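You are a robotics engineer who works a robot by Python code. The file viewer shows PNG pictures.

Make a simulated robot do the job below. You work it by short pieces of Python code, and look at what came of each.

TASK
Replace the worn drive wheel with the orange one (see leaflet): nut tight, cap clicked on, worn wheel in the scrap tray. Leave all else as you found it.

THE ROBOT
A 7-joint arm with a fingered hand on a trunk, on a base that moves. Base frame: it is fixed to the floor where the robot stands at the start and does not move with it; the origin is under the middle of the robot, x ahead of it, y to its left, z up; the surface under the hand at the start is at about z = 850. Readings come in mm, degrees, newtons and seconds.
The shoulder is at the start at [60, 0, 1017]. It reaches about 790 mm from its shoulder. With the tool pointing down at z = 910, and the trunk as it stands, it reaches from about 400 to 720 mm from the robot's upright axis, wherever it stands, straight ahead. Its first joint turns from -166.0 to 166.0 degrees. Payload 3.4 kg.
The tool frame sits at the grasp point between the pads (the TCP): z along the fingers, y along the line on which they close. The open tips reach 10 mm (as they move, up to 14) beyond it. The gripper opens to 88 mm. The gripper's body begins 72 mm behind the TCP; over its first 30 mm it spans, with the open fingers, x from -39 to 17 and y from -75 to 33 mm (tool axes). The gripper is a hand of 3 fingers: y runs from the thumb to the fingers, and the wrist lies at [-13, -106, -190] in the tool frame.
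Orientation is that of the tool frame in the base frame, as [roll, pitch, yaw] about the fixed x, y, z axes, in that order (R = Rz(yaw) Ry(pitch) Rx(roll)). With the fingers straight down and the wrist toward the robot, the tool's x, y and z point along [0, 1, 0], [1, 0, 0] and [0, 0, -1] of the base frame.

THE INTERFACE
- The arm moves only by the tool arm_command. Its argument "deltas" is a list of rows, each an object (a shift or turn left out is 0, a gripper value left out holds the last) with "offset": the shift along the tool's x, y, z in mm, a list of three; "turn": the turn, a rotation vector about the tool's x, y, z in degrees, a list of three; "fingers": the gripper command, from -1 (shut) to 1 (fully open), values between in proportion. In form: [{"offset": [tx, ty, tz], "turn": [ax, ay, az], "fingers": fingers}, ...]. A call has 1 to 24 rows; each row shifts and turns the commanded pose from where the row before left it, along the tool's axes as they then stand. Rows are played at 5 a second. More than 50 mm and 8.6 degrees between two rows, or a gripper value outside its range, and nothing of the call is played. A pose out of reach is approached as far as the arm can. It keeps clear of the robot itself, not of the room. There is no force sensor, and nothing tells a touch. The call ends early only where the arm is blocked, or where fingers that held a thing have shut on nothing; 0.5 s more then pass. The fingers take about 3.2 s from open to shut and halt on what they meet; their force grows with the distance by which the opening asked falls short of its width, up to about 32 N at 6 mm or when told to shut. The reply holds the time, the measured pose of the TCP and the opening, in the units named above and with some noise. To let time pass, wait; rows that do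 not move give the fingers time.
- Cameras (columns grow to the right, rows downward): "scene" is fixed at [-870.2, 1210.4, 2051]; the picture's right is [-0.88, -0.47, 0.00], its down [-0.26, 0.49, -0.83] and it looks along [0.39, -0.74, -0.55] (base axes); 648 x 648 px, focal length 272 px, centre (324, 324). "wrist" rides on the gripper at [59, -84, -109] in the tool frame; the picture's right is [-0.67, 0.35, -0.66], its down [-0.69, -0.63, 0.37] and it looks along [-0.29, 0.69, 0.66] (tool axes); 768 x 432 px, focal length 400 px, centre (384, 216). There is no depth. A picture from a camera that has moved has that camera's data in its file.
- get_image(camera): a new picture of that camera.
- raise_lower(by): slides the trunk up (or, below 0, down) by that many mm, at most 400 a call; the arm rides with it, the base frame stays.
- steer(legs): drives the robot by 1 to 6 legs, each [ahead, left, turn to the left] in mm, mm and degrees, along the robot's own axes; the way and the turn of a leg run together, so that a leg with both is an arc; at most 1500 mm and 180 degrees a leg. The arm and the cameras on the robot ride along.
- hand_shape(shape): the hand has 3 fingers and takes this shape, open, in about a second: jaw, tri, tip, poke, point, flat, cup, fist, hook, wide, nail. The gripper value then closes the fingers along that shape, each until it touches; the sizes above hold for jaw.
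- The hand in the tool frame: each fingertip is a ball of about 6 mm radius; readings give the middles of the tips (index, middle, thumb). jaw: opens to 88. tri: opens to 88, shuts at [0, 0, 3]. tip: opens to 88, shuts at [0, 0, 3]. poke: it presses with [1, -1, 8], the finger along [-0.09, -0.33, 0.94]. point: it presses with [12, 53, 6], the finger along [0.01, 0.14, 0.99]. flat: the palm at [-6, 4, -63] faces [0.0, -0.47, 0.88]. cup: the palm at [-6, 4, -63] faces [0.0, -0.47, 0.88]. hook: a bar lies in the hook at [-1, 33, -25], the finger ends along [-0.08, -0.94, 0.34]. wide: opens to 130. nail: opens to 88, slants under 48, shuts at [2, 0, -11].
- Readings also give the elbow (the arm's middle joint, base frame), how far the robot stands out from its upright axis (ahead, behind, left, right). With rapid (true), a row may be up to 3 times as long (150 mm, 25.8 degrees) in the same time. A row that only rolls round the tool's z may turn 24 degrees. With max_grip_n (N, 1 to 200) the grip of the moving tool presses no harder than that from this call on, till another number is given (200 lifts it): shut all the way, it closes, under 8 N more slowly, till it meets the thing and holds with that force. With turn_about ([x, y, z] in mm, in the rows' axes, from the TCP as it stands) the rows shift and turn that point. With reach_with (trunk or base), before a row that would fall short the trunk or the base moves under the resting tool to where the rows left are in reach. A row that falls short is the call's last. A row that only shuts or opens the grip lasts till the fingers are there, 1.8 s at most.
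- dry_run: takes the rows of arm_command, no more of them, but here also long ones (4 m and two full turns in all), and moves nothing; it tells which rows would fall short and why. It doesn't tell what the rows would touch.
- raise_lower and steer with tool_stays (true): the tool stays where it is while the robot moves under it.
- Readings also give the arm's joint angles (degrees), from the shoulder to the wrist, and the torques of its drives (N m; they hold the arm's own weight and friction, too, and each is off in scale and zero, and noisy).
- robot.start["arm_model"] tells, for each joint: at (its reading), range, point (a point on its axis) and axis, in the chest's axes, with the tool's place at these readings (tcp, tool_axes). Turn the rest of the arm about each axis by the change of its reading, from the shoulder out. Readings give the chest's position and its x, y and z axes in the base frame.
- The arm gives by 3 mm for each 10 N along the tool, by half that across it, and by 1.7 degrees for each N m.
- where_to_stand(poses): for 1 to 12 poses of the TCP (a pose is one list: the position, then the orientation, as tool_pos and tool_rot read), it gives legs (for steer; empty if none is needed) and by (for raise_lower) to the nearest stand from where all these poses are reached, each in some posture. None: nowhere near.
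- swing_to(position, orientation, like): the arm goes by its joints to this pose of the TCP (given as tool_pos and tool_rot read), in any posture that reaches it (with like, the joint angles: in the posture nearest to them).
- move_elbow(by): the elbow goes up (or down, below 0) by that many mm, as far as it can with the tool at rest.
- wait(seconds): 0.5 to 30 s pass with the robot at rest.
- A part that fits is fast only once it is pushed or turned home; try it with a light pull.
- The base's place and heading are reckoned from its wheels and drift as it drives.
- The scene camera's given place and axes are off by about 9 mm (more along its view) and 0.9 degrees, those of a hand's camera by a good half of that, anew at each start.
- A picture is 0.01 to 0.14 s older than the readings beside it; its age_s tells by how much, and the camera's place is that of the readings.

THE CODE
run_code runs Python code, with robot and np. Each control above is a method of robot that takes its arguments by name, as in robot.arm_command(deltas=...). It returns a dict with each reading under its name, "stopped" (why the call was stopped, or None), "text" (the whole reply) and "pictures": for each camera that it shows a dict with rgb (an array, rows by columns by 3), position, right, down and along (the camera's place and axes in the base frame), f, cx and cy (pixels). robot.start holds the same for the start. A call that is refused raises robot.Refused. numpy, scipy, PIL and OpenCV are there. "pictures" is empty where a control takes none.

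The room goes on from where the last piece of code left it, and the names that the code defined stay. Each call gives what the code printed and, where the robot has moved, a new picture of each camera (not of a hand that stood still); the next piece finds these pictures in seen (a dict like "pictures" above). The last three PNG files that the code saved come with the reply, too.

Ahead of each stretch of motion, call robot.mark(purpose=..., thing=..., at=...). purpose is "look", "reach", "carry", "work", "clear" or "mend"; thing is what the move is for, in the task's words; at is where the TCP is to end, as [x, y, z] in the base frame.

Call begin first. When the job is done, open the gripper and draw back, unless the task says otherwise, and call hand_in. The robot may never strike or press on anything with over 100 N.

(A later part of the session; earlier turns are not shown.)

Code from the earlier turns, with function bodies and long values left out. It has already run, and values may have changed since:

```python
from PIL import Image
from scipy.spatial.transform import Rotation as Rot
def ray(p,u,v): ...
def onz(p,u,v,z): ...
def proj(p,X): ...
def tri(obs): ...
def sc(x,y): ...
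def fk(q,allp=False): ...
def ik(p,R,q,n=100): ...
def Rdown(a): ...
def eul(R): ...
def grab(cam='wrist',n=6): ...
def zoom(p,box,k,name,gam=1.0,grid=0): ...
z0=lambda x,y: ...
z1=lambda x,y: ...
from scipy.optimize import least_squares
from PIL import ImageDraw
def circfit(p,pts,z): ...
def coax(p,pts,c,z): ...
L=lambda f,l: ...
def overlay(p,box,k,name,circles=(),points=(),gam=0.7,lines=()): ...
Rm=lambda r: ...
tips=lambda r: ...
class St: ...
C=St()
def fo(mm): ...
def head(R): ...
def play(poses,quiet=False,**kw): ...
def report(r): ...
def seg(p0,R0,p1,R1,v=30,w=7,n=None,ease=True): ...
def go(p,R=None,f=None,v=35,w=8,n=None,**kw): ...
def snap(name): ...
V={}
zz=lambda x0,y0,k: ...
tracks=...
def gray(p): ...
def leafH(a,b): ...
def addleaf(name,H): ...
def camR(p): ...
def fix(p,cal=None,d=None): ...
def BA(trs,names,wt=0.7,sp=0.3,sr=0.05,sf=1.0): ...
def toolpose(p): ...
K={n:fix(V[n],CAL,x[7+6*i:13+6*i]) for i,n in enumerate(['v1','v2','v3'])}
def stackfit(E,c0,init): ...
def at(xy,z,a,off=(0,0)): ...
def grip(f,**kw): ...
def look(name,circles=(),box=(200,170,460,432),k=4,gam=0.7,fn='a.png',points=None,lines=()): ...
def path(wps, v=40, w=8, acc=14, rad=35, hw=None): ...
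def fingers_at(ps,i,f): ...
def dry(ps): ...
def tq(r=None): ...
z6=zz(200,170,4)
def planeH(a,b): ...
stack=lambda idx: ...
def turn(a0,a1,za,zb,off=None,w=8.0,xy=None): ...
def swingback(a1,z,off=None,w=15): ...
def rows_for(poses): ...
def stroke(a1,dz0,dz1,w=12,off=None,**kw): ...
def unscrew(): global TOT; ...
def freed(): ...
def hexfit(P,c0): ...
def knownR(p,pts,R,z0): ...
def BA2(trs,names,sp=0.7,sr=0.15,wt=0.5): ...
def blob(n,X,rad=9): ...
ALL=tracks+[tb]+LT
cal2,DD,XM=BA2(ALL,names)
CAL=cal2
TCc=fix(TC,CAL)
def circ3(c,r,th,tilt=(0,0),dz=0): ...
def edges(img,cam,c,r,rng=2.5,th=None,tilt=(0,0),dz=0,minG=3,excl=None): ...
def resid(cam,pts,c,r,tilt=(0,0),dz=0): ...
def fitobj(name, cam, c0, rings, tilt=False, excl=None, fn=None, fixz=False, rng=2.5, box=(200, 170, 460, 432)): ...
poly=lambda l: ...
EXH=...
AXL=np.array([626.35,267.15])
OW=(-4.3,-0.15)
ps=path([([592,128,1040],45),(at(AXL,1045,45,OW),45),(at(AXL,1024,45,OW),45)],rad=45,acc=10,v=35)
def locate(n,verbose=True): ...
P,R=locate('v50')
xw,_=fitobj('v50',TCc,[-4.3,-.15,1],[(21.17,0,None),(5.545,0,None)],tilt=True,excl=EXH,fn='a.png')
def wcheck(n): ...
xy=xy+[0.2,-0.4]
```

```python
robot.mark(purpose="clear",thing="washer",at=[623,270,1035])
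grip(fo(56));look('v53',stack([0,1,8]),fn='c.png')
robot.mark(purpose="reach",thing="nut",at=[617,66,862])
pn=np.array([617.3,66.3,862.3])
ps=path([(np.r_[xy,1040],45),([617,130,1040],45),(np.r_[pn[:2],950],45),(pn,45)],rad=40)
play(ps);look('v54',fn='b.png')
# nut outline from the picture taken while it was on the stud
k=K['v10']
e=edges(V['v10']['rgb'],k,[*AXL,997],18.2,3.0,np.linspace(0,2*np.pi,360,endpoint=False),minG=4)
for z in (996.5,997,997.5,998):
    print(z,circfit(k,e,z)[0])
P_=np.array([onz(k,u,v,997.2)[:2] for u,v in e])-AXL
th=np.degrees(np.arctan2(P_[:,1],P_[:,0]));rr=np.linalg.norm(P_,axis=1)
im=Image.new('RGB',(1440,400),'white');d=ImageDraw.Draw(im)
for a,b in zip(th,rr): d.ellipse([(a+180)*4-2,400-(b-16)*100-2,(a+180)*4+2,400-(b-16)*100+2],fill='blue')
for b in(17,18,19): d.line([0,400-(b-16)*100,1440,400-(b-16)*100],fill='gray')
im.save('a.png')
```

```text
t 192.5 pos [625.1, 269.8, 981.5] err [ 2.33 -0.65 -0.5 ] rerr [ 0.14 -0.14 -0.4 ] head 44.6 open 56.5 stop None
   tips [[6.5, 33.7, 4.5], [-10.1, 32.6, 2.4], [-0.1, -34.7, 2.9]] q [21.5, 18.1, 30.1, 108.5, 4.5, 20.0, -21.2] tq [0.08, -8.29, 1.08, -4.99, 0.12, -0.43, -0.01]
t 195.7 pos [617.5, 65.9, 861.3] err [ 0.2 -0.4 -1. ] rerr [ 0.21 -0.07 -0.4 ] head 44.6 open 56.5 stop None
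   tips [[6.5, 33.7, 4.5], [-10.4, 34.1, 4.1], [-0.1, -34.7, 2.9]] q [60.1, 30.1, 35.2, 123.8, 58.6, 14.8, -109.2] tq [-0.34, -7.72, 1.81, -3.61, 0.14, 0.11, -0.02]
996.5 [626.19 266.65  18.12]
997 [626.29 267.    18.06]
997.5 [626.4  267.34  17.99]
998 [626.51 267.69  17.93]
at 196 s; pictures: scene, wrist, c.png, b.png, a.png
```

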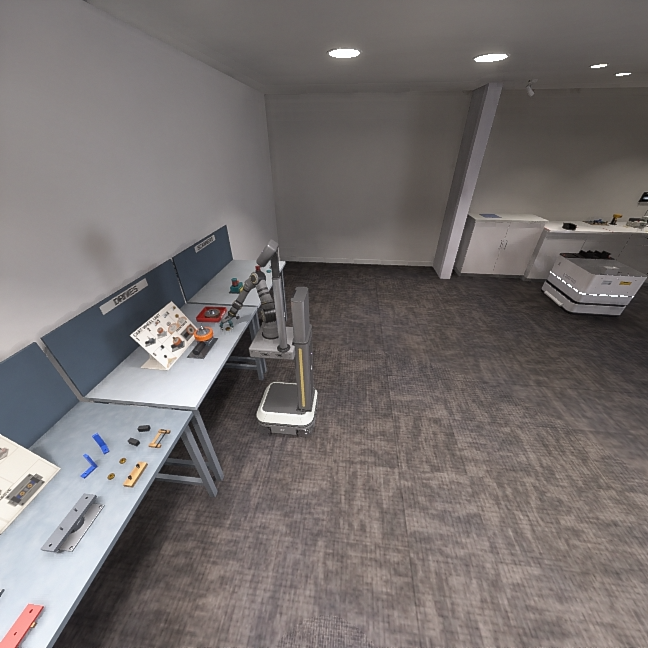

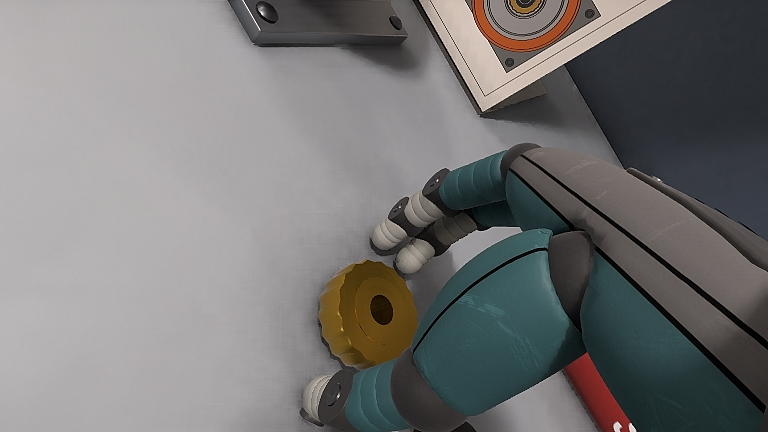

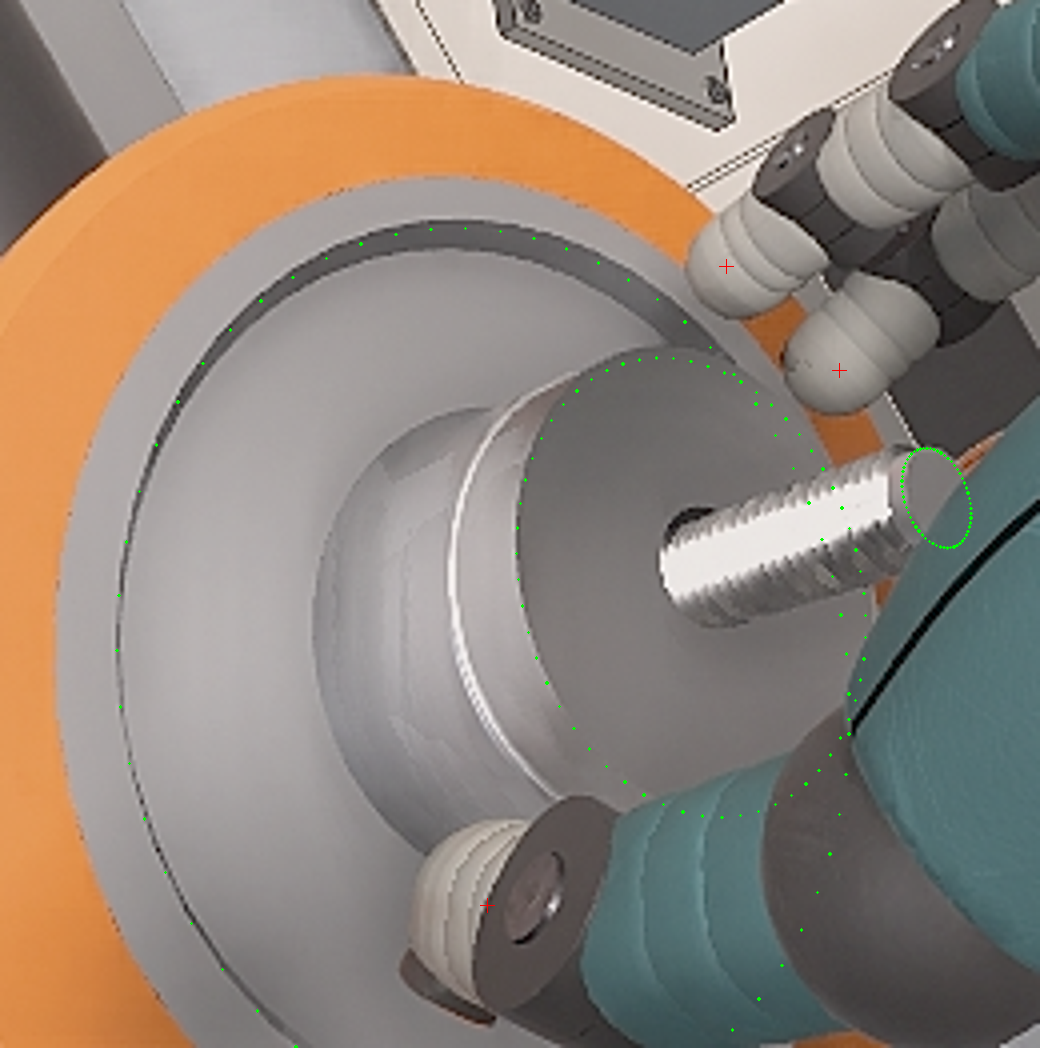

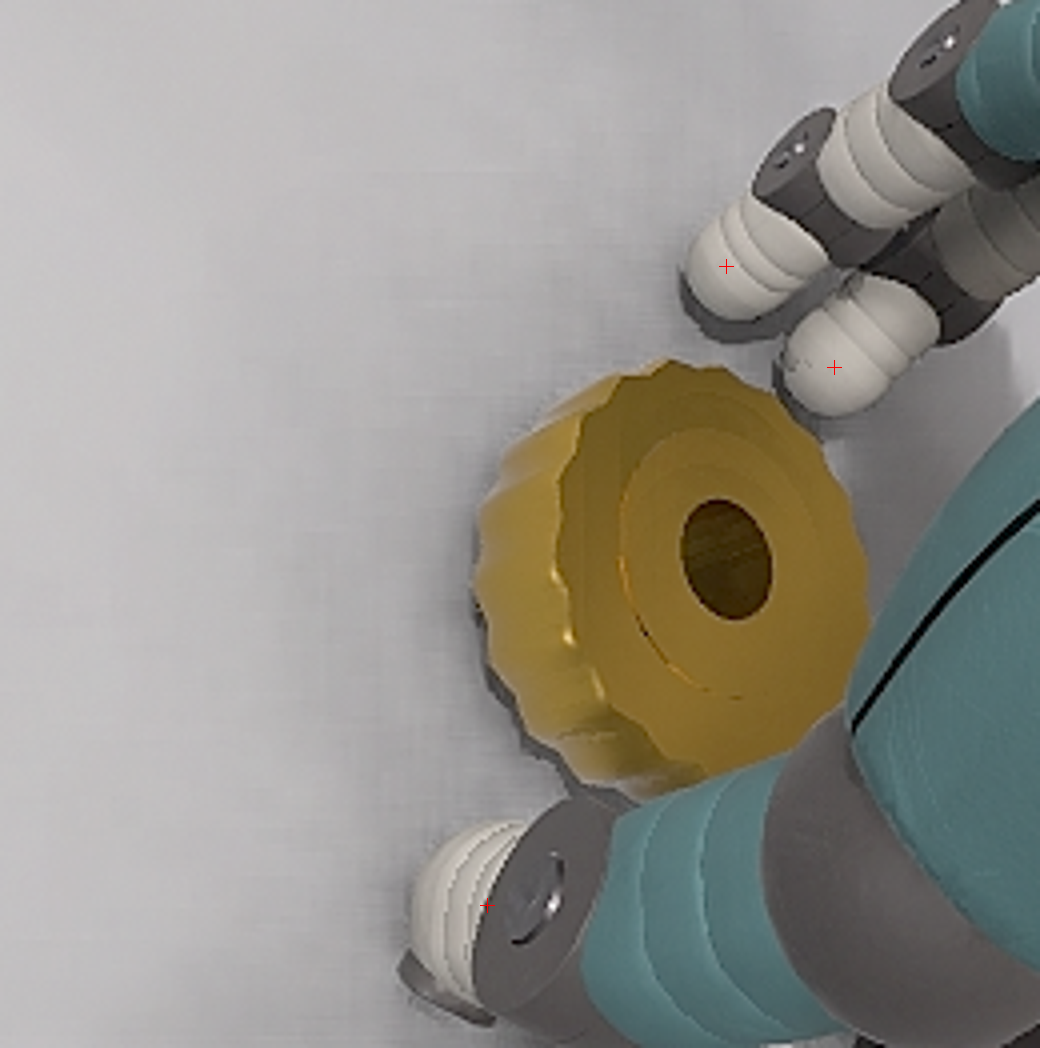

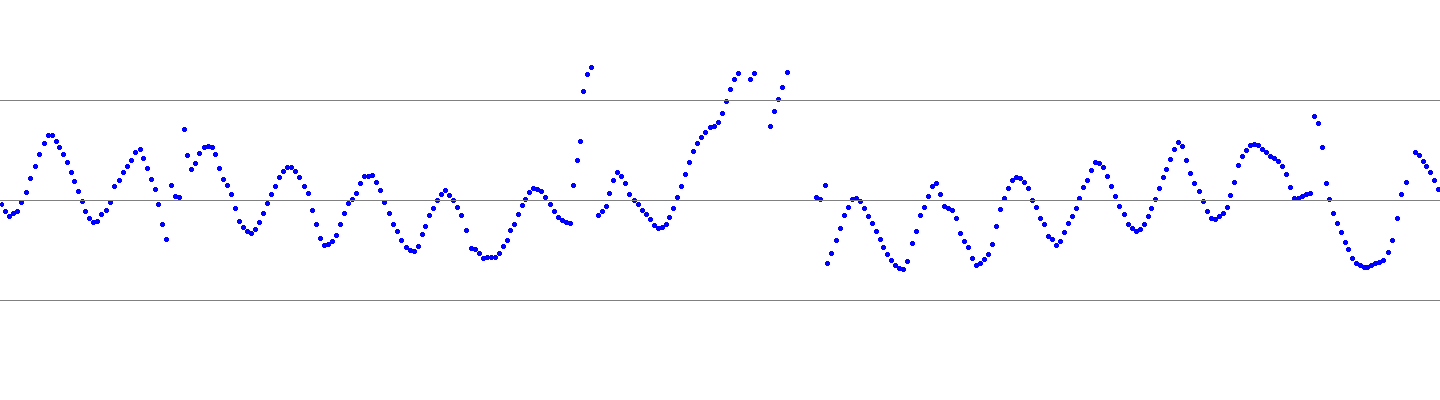

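```python
grip(-1,max_grip_n=15);look('v55',fn='b.png')
robot.mark(purpose="carry",thing="nut",at=[625,266,1000])
ON=(-1.5,-0.3)
ps=path([([617,70,960],50),([612,150,1042],90),(at(AXL,1042,140,ON),140),(at(AXL,1026,145,ON),145)],rad=45,acc=12)
dry(ps);play(ps);look('v56',stack([0,1,8]),fn='a.png',box=(160,170,460,432))
```

```text
t 198.0 pos [617.8, 66.1, 861.2] err [ 0.5 -0.2 -1.1] rerr [ 0.14 -0.14 -0.4 ] head 44.6 open 28.5 stop None
   tips [[5.3, 17.0, 4.6], [-8.2, 18.4, 2.2], [-0.1, -24.9, 2.6]] q [60.1, 30.1, 35.3, 123.8, 58.6, 14.7, -109.2] tq [0.23, -8.4, 1.72, -3.21, 0.13, 0.21, 0.03]
every row is in reach
fingertips at the last pose, as now bent (base frame): [[609.0, 272.0, 1021.0], [616.0, 284.0, 1022.0], [647.0, 251.0, 1022.0]]
t 203.1 pos [627.1, 264.9, 1024.8] err [ 1.86 -1.19 -1.2 ] rerr [-0.25  0.17  0.  ] head 145.0 open 27.0 stop None
   tips [[4.5, 17.2, 4.2], [-9.6, 17.7, 2.8], [-0.1, -24.9, 2.6]] q [14.1, 56.4, 36.2, 42.2, 5.0, 101.6, -109.8] tq [0.61, -13.9, 2.48, -4.26, 0.51, 0.14, -0.03]
at 203 s; pictures: scene, wrist, b.png, a.png
```

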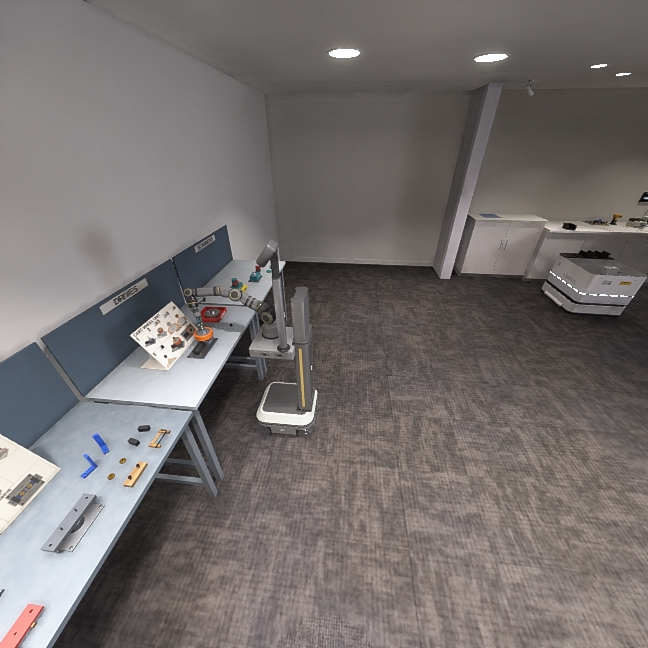

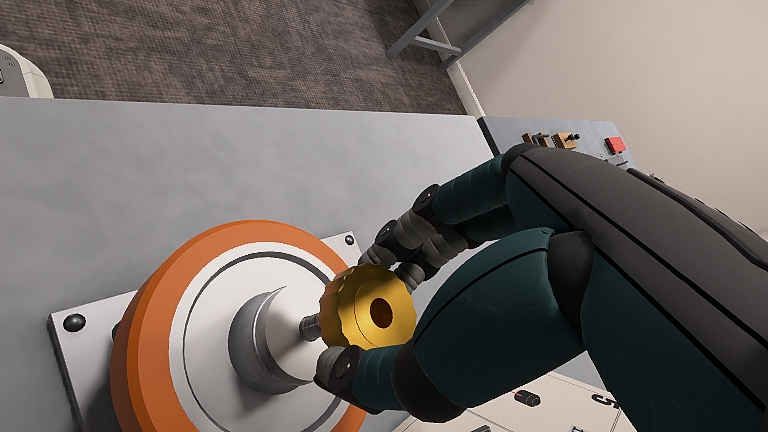

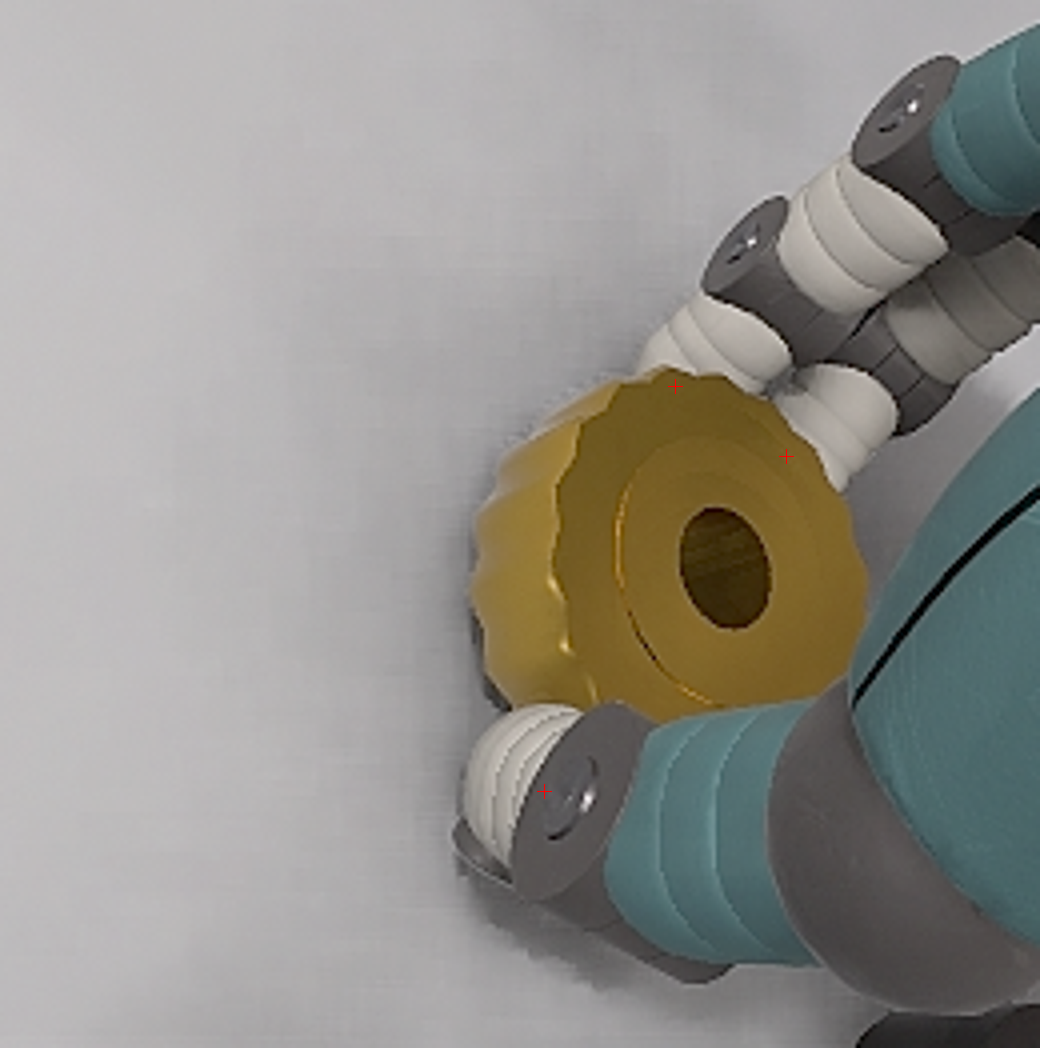

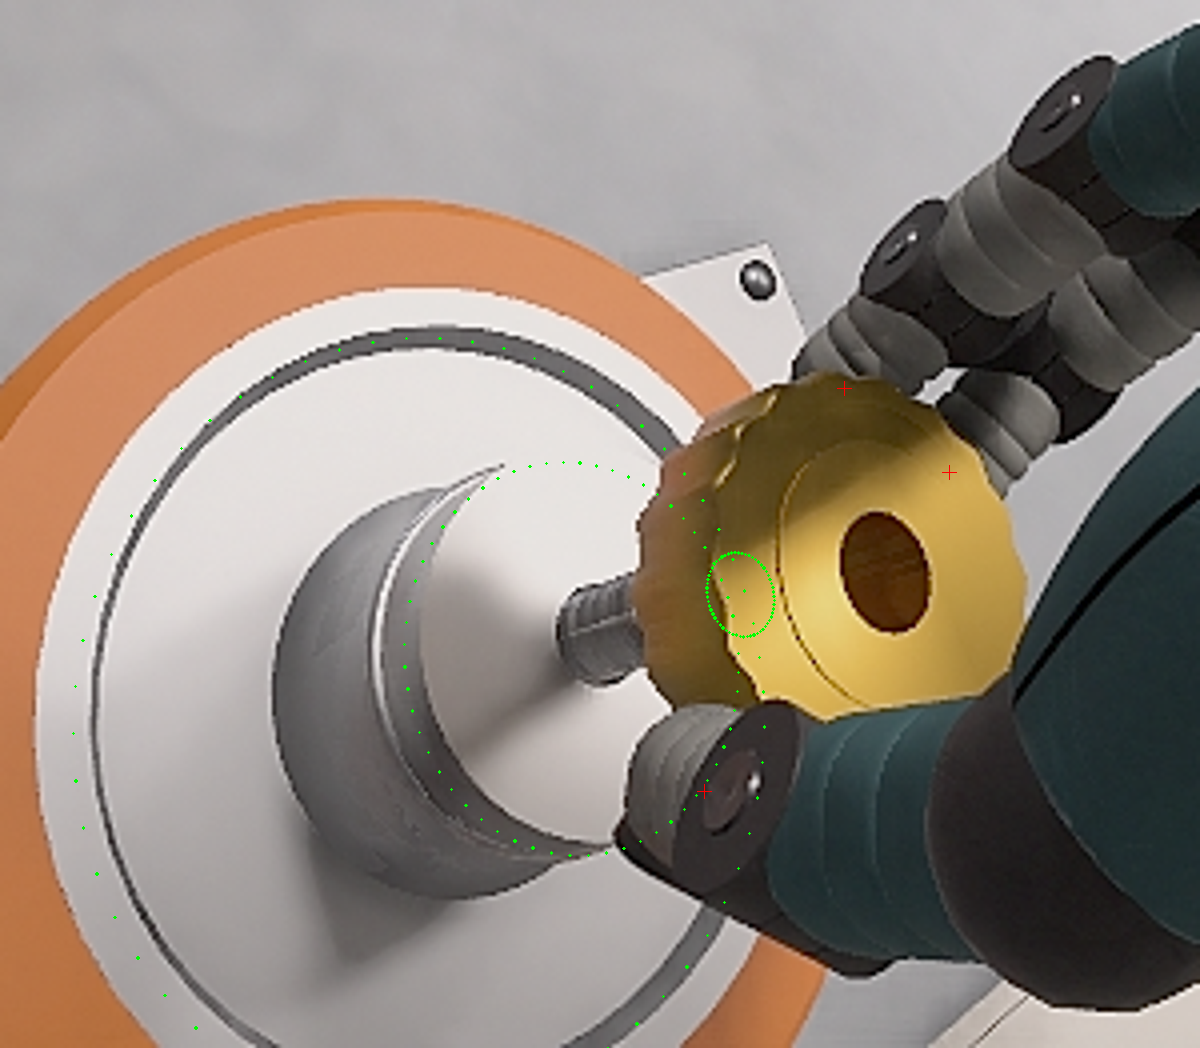

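```python
locate('v53');locate('v46')
for n in('v50','v53','v46'): xr,rr_=fitobj(n,K[n],[*AXL,955.3],[(50.3,0,None)],fixz=True)
xr,rr_=fitobj('v53',K['v53'],[*AXL,955.3],[(50.3,0,None)],fixz=True);RC=xr[:3];RT=rr_[0]
def locate2(n,fn=None):
    d=np.zeros(6);r=V[n]['r'];P,R=V[n]['cmd'];d[:3]=np.array(r['tool_pos'])-P
    for it in range(3):
        e=edges(V[n]['rgb'],fix(V[n],CAL,d),RC,RT,4 if it==0 else 1.5,np.linspace(0,2*np.pi,240,endpoint=False),minG=10)
        s_=least_squares(lambda d:np.r_[resid(fix(V[n],CAL,d),e,RC,RT)/0.08,d/[2,2,2,.15,.15,.15]],d,loss='cauchy',f_scale=2);d=s_.x
    K[n]=fix(V[n],CAL,d);print(n,'dev',d,len(e),np.median(np.abs(s_.fun))*.08)
    return P+d[:3],Rot.from_rotvec(d[3:],degrees=True).as_matrix()@R
P,R=locate2('v56')
print('stud top in tool',R.T@(np.r_[AXL,1009.5]-P))
def nutfit(n,c0,hole=None,fn=None):
    img=V[n]['rgb'];x=np.r_[c0,0.,5.3]
    ex=[poly([(440,790),(480,670),(830,660),(850,600),(1040,400),(1040,1048),(440,1048)])]
    for it in range(3):
        e1=edges(img,TCc,x[:3],x[4],2.5 if it==0 else 1.2);e2=edges(img,TCc,x[:3]+[0,0,.6],18.0,2.5,np.linspace(0,2*np.pi,360,endpoint=False),minG=4,excl=ex)
        def f(y):
            Q=np.array([onz(TCc,u,v,y[2]+.6)[:2] for u,v in e2])-y[:2]
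            return np.r_[resid(TCc,e1,y[:3],y[4]),np.linalg.norm(Q,axis=1)-17.95-0.37*np.cos(18*np.arctan2(Q[:,1],Q[:,0])-y[3])]
        ss=[least_squares(f,np.r_[x[:3],ph,x[4]],loss='cauchy',f_scale=.12) for ph in((0,2,4) if it==0 else (x[3],))];s_=min(ss,key=lambda a:a.cost);x=s_.x
    print(n,x,np.median(np.abs(s_.fun)).round(3),'hole px',proj(TCc,x[:3]));return x
for n,uv in(('v22',(728,554)),('v23',(728,554)),('v54',(727,559)),('v55',(725,567)),('v56',(725,571))):
    nutfit(n,onz(TCc,*z6(*uv),-5))
# reference: nut on the stud
for n in('u1565','v21'):
    x_,_=fitobj(n,TCc,[-0.8,-0.5,V[n]['r']['tool_pos'][2]-955.3],[(44.39,0,None)],rng=3)
    print([onz(TCc,*z6(724,548),z) for z in(-4,-5,-6)])
fitobj('u1565',TCc,onz(TCc,*z6(742,537),-7.3),[(4.0,0,None)],fixz=True)
```

```text
v53 dev [ 0.57 -0.05 -1.27  0.26  0.05 -0.32] n 29 med 0.08771423874004824
v46 dev [-0.67 -0.17 -0.83 -0.09 -0.03 -0.12] n 23 med 0.11753435306267335
v50 pose [626.42 267.55 955.3    0.     0.  ] radii [49.4] n [63] mad 0.028
v53 pose [626.53 267.6  955.3    0.     0.  ] radii [49.44] n [74] mad 0.045
v46 pose [626.71 267.52 955.3    0.     0.  ] radii [49.55] n [66] mad 0.025
v53 pose [626.53 267.6  955.3    0.     0.  ] radii [49.44] n [74] mad 0.045
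v56 dev [ 1.69 -0.8  -1.05 -0.24  0.19 -0.  ] 139 0.04106115363693874
stud top in tool [-1.27  1.54 15.44]
v22 [-3.04 -0.   -3.98  1.25  5.24] 0.111 hole px [382.36 308.44]
v23 [-3.08  0.04 -3.97  7.43  5.26] 0.116 hole px [382.45 308.41]
v54 [-1.99 -1.94 -5.91  0.8   5.27] 0.048 hole px [382.04 309.66]
v55 [-2.21 -2.72 -5.86  0.99  5.27] 0.044 hole px [381.59 311.86]
v56 [-2.59 -2.81 -5.56  1.07  5.26] 0.067 hole px [381.68 312.91]
u1565 pose [-2.29  0.63 47.23  0.    0.  ] radii [44.39] n [70] mad 0.039
[array([-2.28,  0.04, -4.  ]), array([-1.7 , -0.71, -5.  ]), array([-1.11, -1.47, -6.  ])]
v21 pose [-0.1  -2.49 41.57  0.    0.  ] radii [44.39] n [32] mad 0.307
[array([-2.28,  0.04, -4.  ]), array([-1.7 , -0.71, -5.  ]), array([-1.11, -1.47, -6.  ])]
u1565 pose [-1.57 -0.12 -7.3   0.    0.  ] radii [4.07] n [120] mad 0.035
at 203 s; pictures: none, as the robot has not moved
```

```python
go(C.p+C.R@[1.3,4.3,1.8],n=2)
look('v57',stack([0,1,8]),fn='a.png',box=(160,170,460,432))
P,R=locate2('v57');print('stud top in tool',R.T@(np.r_[AXL,1009.5]-P))
xn=nutfit('v57',[-2.6,-2.8,-5.6])
overlay(K['v57'],(160,170,460,432),4,'a.png',circles=[(*AXL,980.8,5),(*AXL,1009.5,4)],lines=[[np.r_[AXL,975],np.r_[AXL,1040]]],points=[np.r_[AXL,P[2]-xn[2]]])
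```

```text
t 203.9 pos [623.1, 268.4, 1024.2] err [2.12 0.91 0.  ] rerr [-0.16  0.11  0.  ] head 145.0 open 26.5 stop None
   tips [[4.5, 17.2, 4.2], [-9.6, 17.7, 2.8], [-0.9, -25.1, 2.5]] q [14.7, 55.2, 36.4, 45.0, 5.3, 100.0, -109.8] tq [0.36, -13.69, 2.37, -4.25, 0.54, 0.17, 0.02]
v57 dev [ 1.52 -0.53  0.32 -0.49 -0.3  -0.  ] 131 0.04682810064056753
stud top in tool [-2.43 -2.92 15.03]
v57 [-3.08 -2.72 -5.62  0.51  5.25] 0.084 hole px [382.83 313.53]
at 204 s; pictures: scene, wrist, a.png
```

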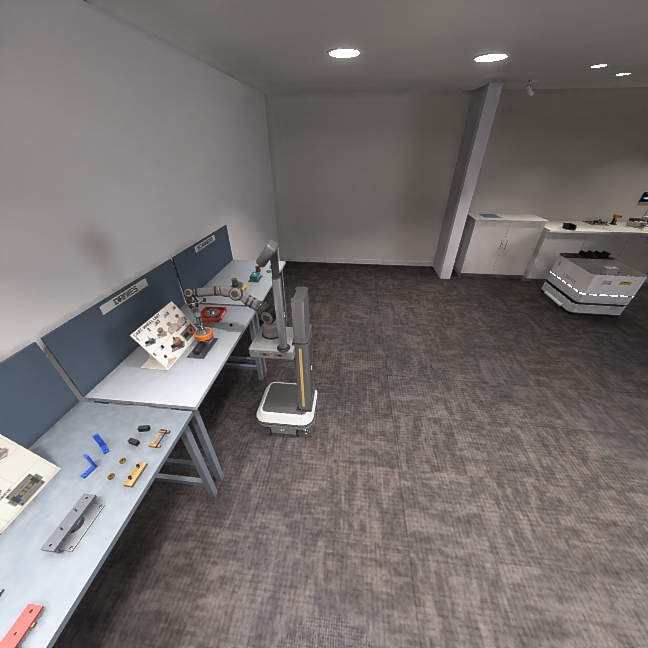

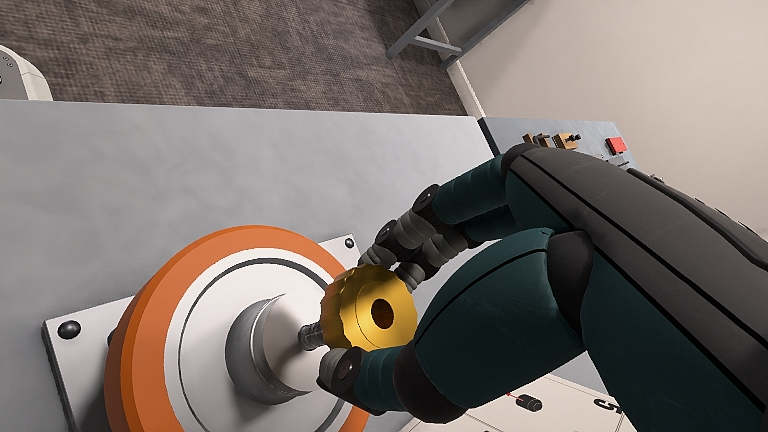

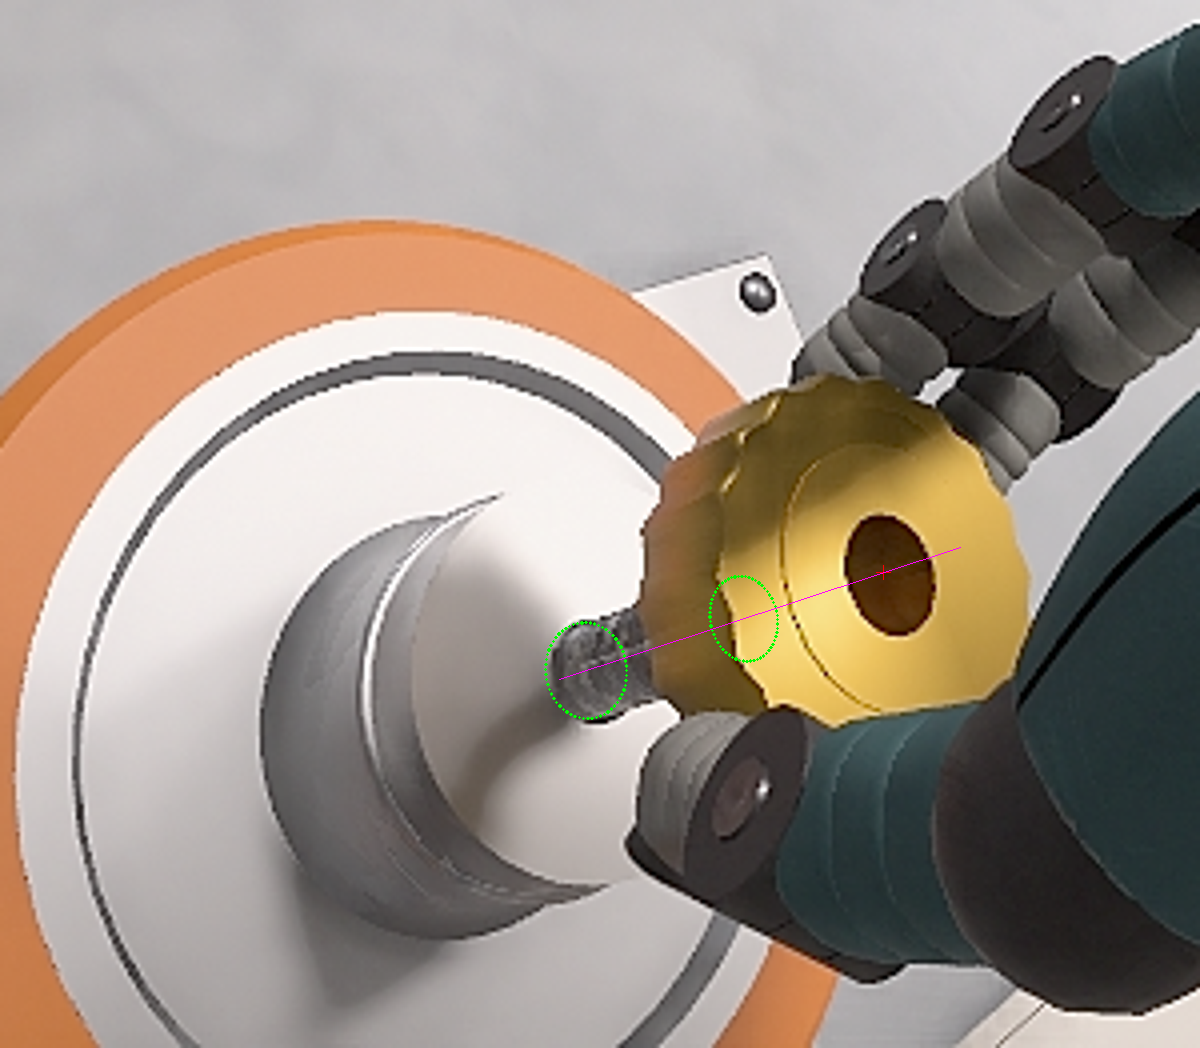

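```python
p0=C.p+C.R@[0.25,0,0]
play([[p0-[0,0,d],C.R,None] for d in(1.2,2.6,4,5.3,6.6,8)])
look('v58',stack([0,1,8]),fn='a.png',box=(160,170,460,432))
P,R=locate2('v58');print('stud top in tool',R.T@(np.r_[AXL,1009.5]-P))
xn=nutfit('v58',[-2.8,-2.8,-5.6])
```

```text
t 205.9 pos [621.9, 267.0, 1015.3] err [ 1.07 -0.29 -0.9 ] rerr [-0.16  0.11  0.  ] head 145.0 open 26.9 stop None
   tips [[4.5, 17.2, 4.2], [-9.6, 17.7, 2.8], [0.3, -24.8, 3.6]] q [15.2, 55.1, 36.3, 46.9, 5.3, 98.6, -110.5] tq [0.54, -13.76, 2.57, -4.38, 0.53, 0.18, 0.06]
v58 dev [ 1.41 -1.08 -1.22 -0.01  0.1  -0.  ] 122 0.04687311347383982
stud top in tool [-3.13 -2.83  5.47]
v58 [-2.59 -2.89 -5.66  1.02  5.24] 0.065 hole px [381.78 313.02]
at 206 s; pictures: scene, wrist, a.png
```

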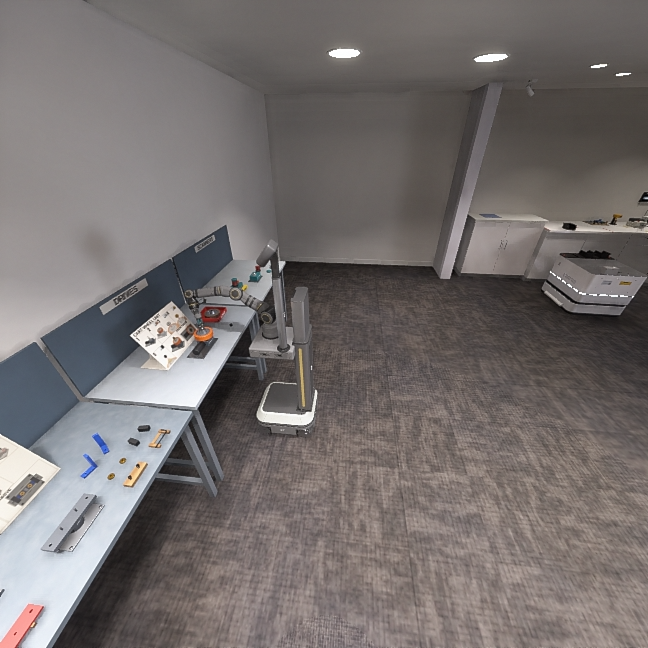

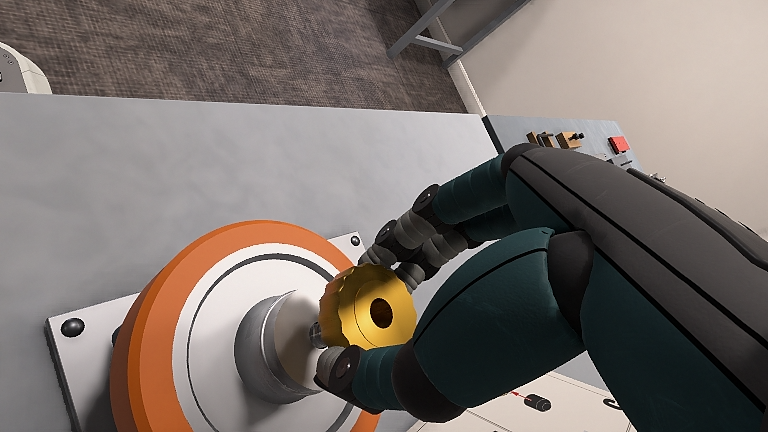

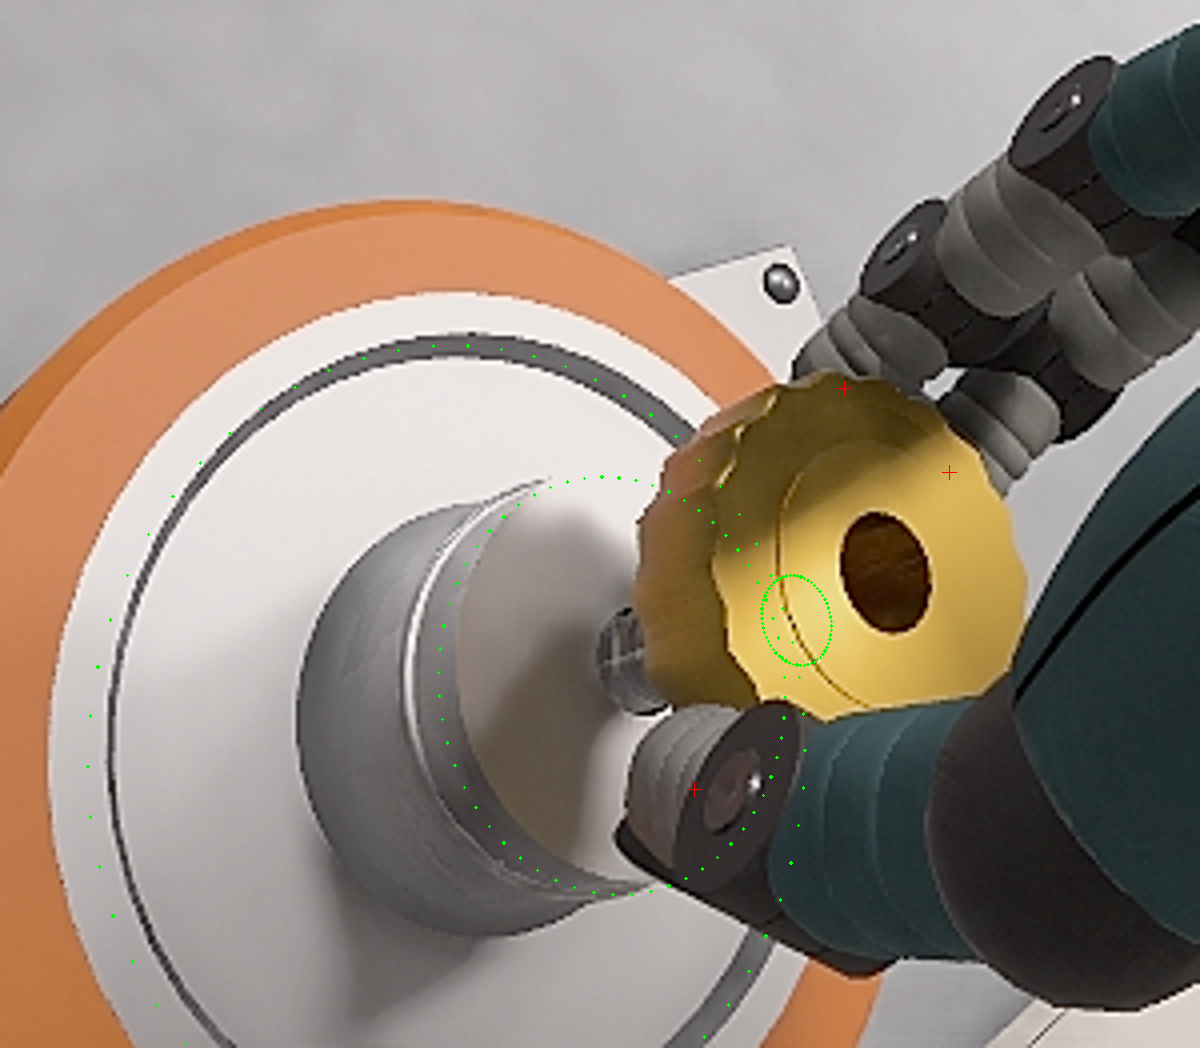

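```python
xy=C.p[:2]
play([[np.r_[xy,z],C.R,None] for z in(1014,1010,1006,1002.5,1000,998)])
look('v59',stack([0,1,8]),fn='a.png')
P,R=locate2('v59');print('stud top in tool',R.T@(np.r_[AXL,1009.5]-P))
xn=nutfit('v59',[-2.8,-2.8,-5.6])
```

```text
t 207.3 pos [622.5, 266.8, 997.6] err [ 1.67 -0.49 -0.4 ] rerr [-0.16  0.11  0.  ] head 145.0 open 27.0 stop None
   tips [[5.6, 17.8, 3.6], [-9.6, 17.7, 2.8], [1.3, -25.7, 3.4]] q [15.8, 55.6, 36.1, 49.4, 5.0, 96.0, -111.6] tq [-0.35, -12.92, 2.57, -3.18, 0.55, 0.6, 0.07]
v59 dev [ 1.69 -0.99 -0.17 -0.05  0.18 -0.  ] 123 0.04865854217534604
stud top in tool [ -2.86  -2.62 -11.68]
v59 [-2.4  -3.56 -6.47  7.35  5.44] 0.078 hole px [382.27 313.7 ]
at 207 s; pictures: scene, wrist, a.png
```

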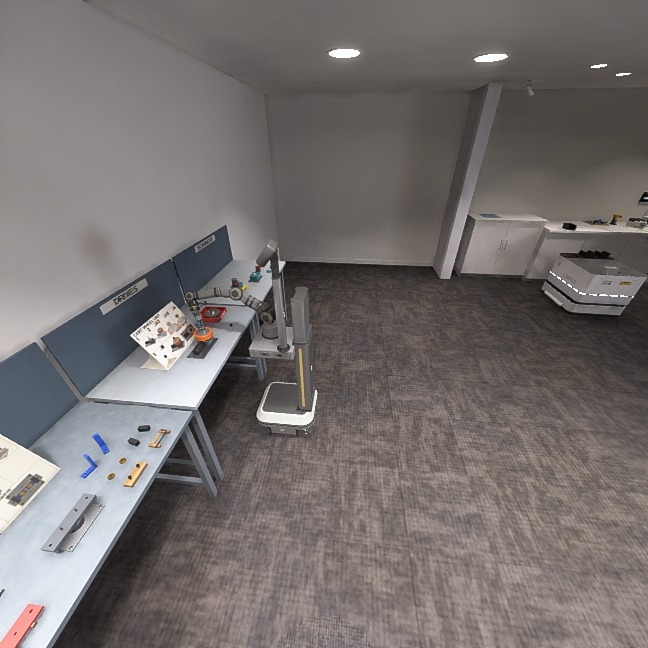

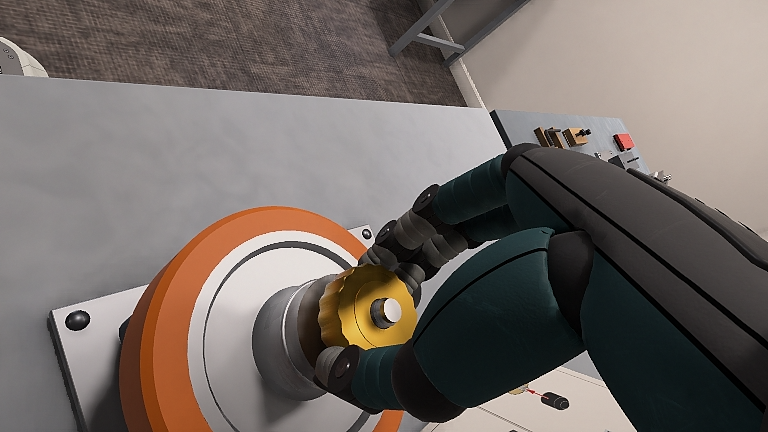

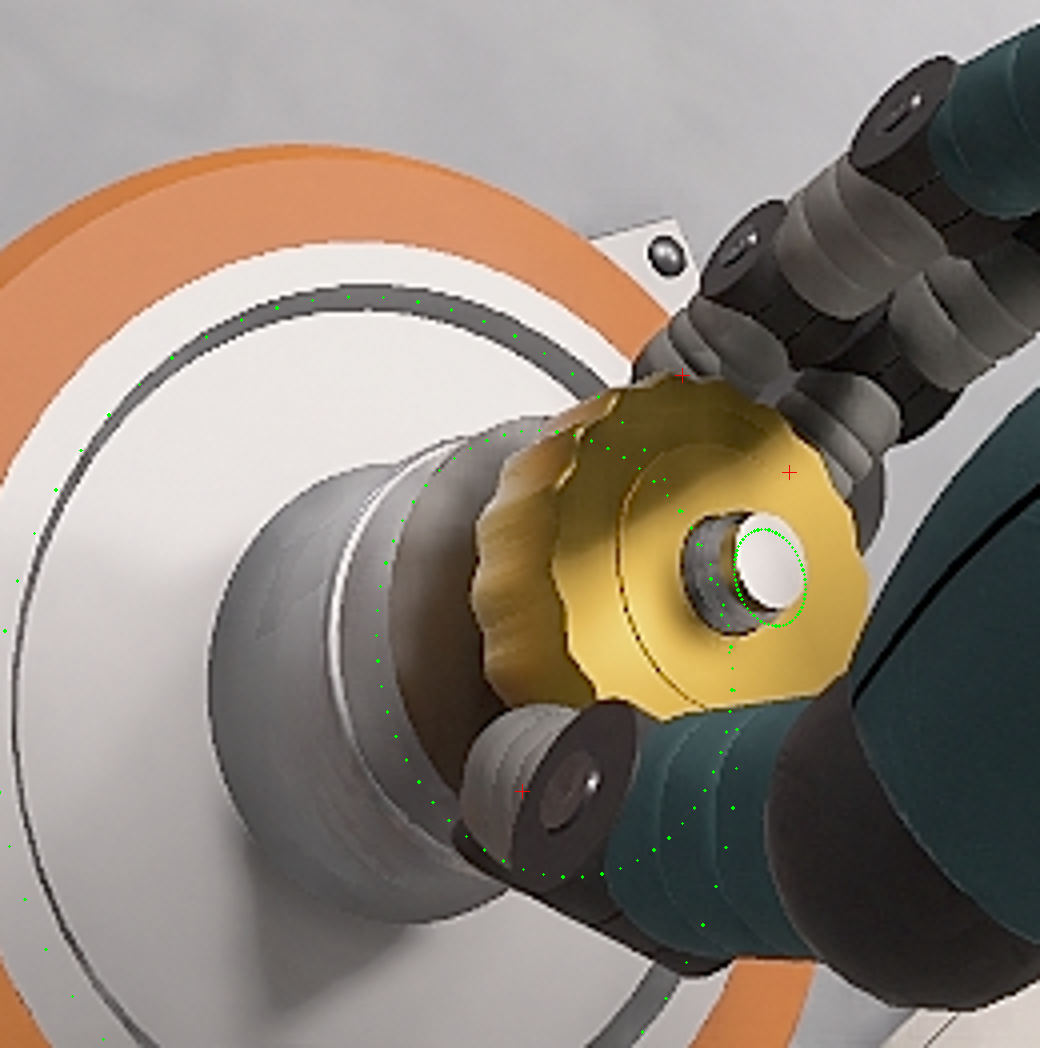

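```python
robot.mark(purpose="work",thing="nut",at=[626,267,993])
stroke(-90,-1.0,-0.5,w=11,off=(-2.8,-3.7));TIN=235
look('v60',stack([0,1,8]),fn='a.png')
```

```text
t 212.7 pos [630.0, 262.5, 996.2] err [ 1.73 -1.26 -0.3 ] rerr [-0.1  0.1  0. ] head -90.0 open 27.1 stop None
   tips [[5.6, 17.8, 3.6], [-9.6, 17.7, 2.8], [-0.1, -24.7, 2.8]] q [-32.1, 53.5, -27.3, 50.3, -8.7, 101.4, 123.5] tq [0.42, -11.09, -1.35, -3.32, -0.01, 0.63, 0.01]
at 213 s; pictures: scene, wrist, a.png
```

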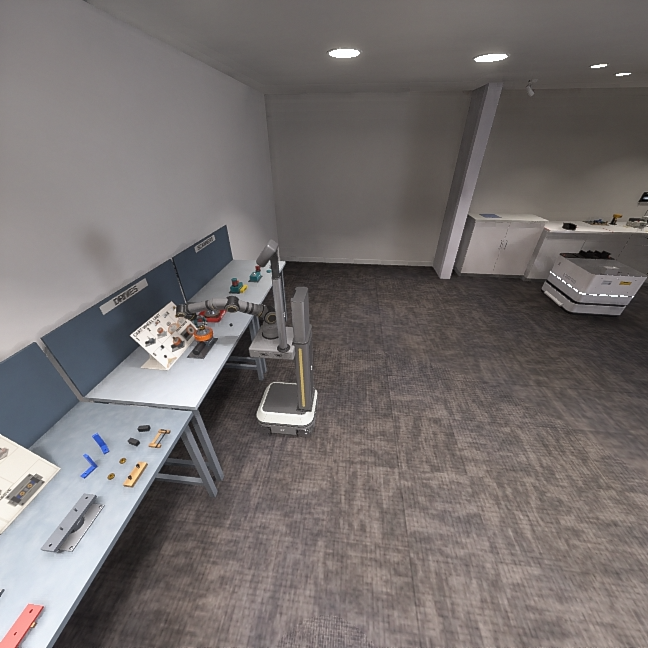

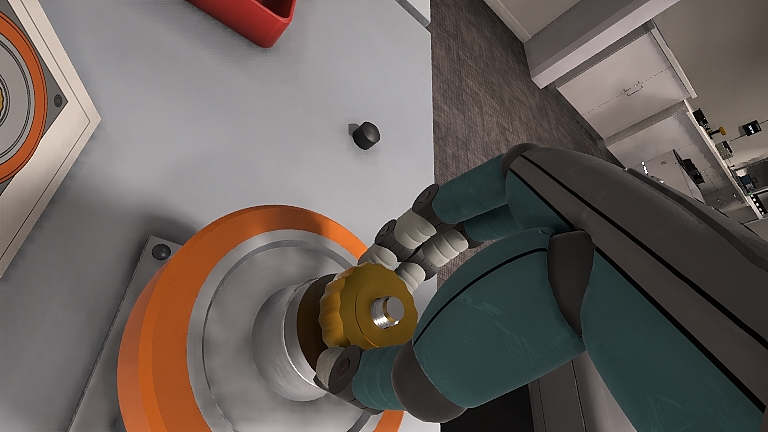

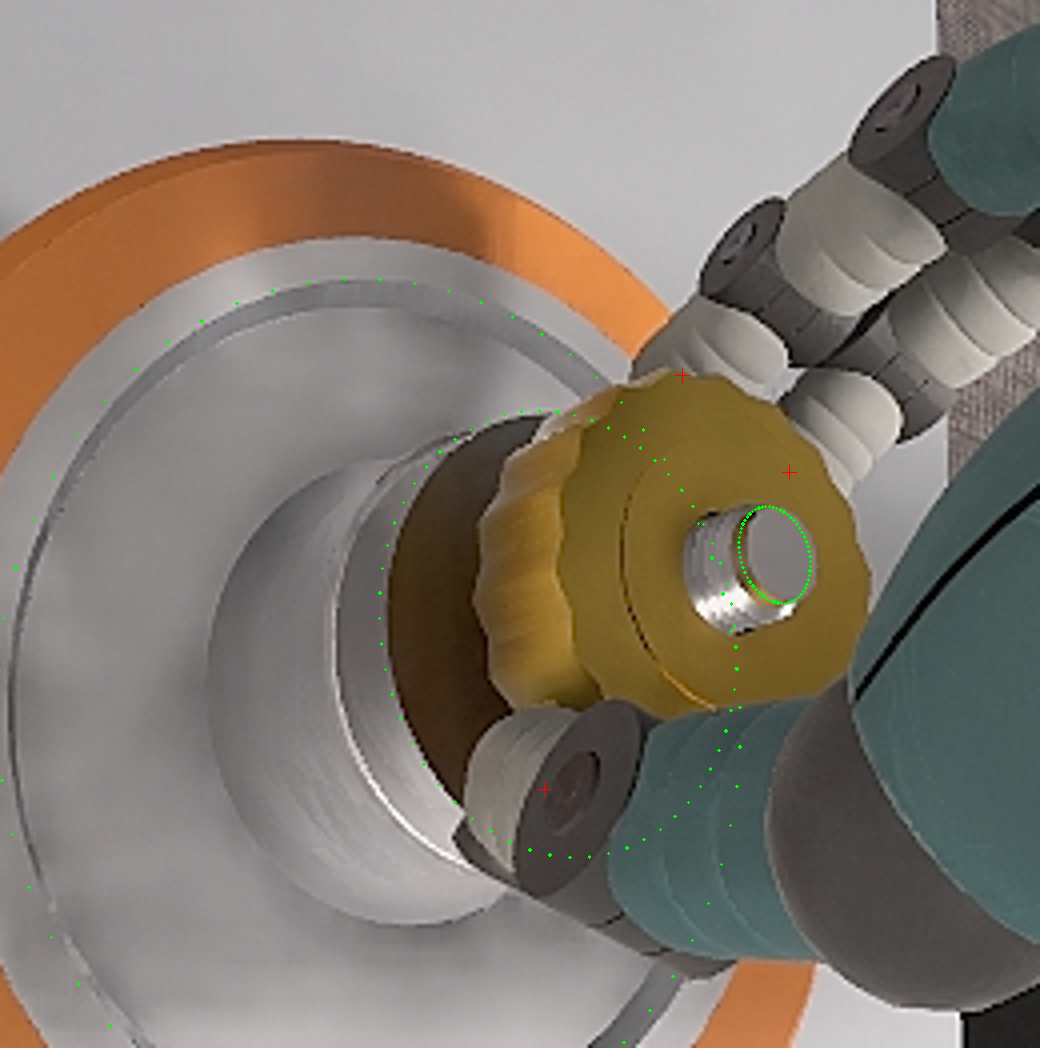

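```python
AXT=AXL.copy();AXL=np.array([625.8,267.5]);OFF=(-2.0,-1.3)
def regrip(a,n=15):
    grip(fo(50),quiet=True);play(swingback(a,994+(1420-TIN)/240),quiet=True);grip(-1,quiet=True,max_grip_n=n)
for i in range(4):
    regrip(150);stroke(-90,-0.6,-0.4,w=11);TIN+=240
    look('t%d'%TIN,stack([0,1,8]),fn='abca'[i]+'.png')
    if abs(tq()[6])>0.3: break
print(TIN)
```

```text
t 225.1 pos [627.9, 265.6, 995.8] err [ 0.1  -0.6  -2.14] rerr [-0.1 -0.1  0.2] head -89.8 open 28.3 stop None
   tips [[5.6, 18.7, 3.0], [-9.1, 21.3, 3.5], [0.9, -23.1, 2.3]] q [-32.9, 53.9, -28.8, 50.0, -7.6, 101.3, 123.1] tq [0.13, -13.65, -1.94, -5.7, -0.37, 0.16, 0.11]
t 237.6 pos [628.5, 266.2, 996.5] err [ 0.7   0.   -0.44] rerr [-0.5 -0.4  0.3] head -89.7 open 27.2 stop None
   tips [[4.6, 19.2, 3.4], [-9.1, 19.8, 2.4], [0.0, -23.7, 3.4]] q [-33.5, 54.1, -29.7, 50.3, -7.4, 101.1, 123.0] tq [0.44, -13.36, -2.12, -5.42, -0.49, -0.07, 0.07]
t 250.3 pos [629.7, 265.4, 995.5] err [ 1.9  -0.8  -0.44] rerr [ 0.  -0.3  0.2] head -89.8 open 28.0 stop None
   tips [[5.0, 19.9, 4.2], [-9.6, 20.7, 3.7], [0.1, -23.0, 2.6]] q [-33.5, 54.3, -30.1, 50.2, -6.7, 101.0, 122.7] tq [0.24, -12.48, -1.8, -4.71, -0.21, 0.19, 0.11]
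t 263.2 pos [628.1, 265.5, 993.8] err [ 0.3  -0.7  -1.14] rerr [ 0.1  0.1 -0. ] head -90.0 open 28.4 stop None
   tips [[4.8, 19.5, 3.4], [-10.0, 20.6, 2.7], [0.0, -23.6, 2.8]] q [-33.6, 54.5, -30.6, 50.1, -6.1, 101.0, 122.7] tq [0.34, -12.31, -1.82, -4.47, -0.12, 0.22, 0.09]
1195
at 263 s; pictures: scene, wrist, b.png, c.png, a.png
```

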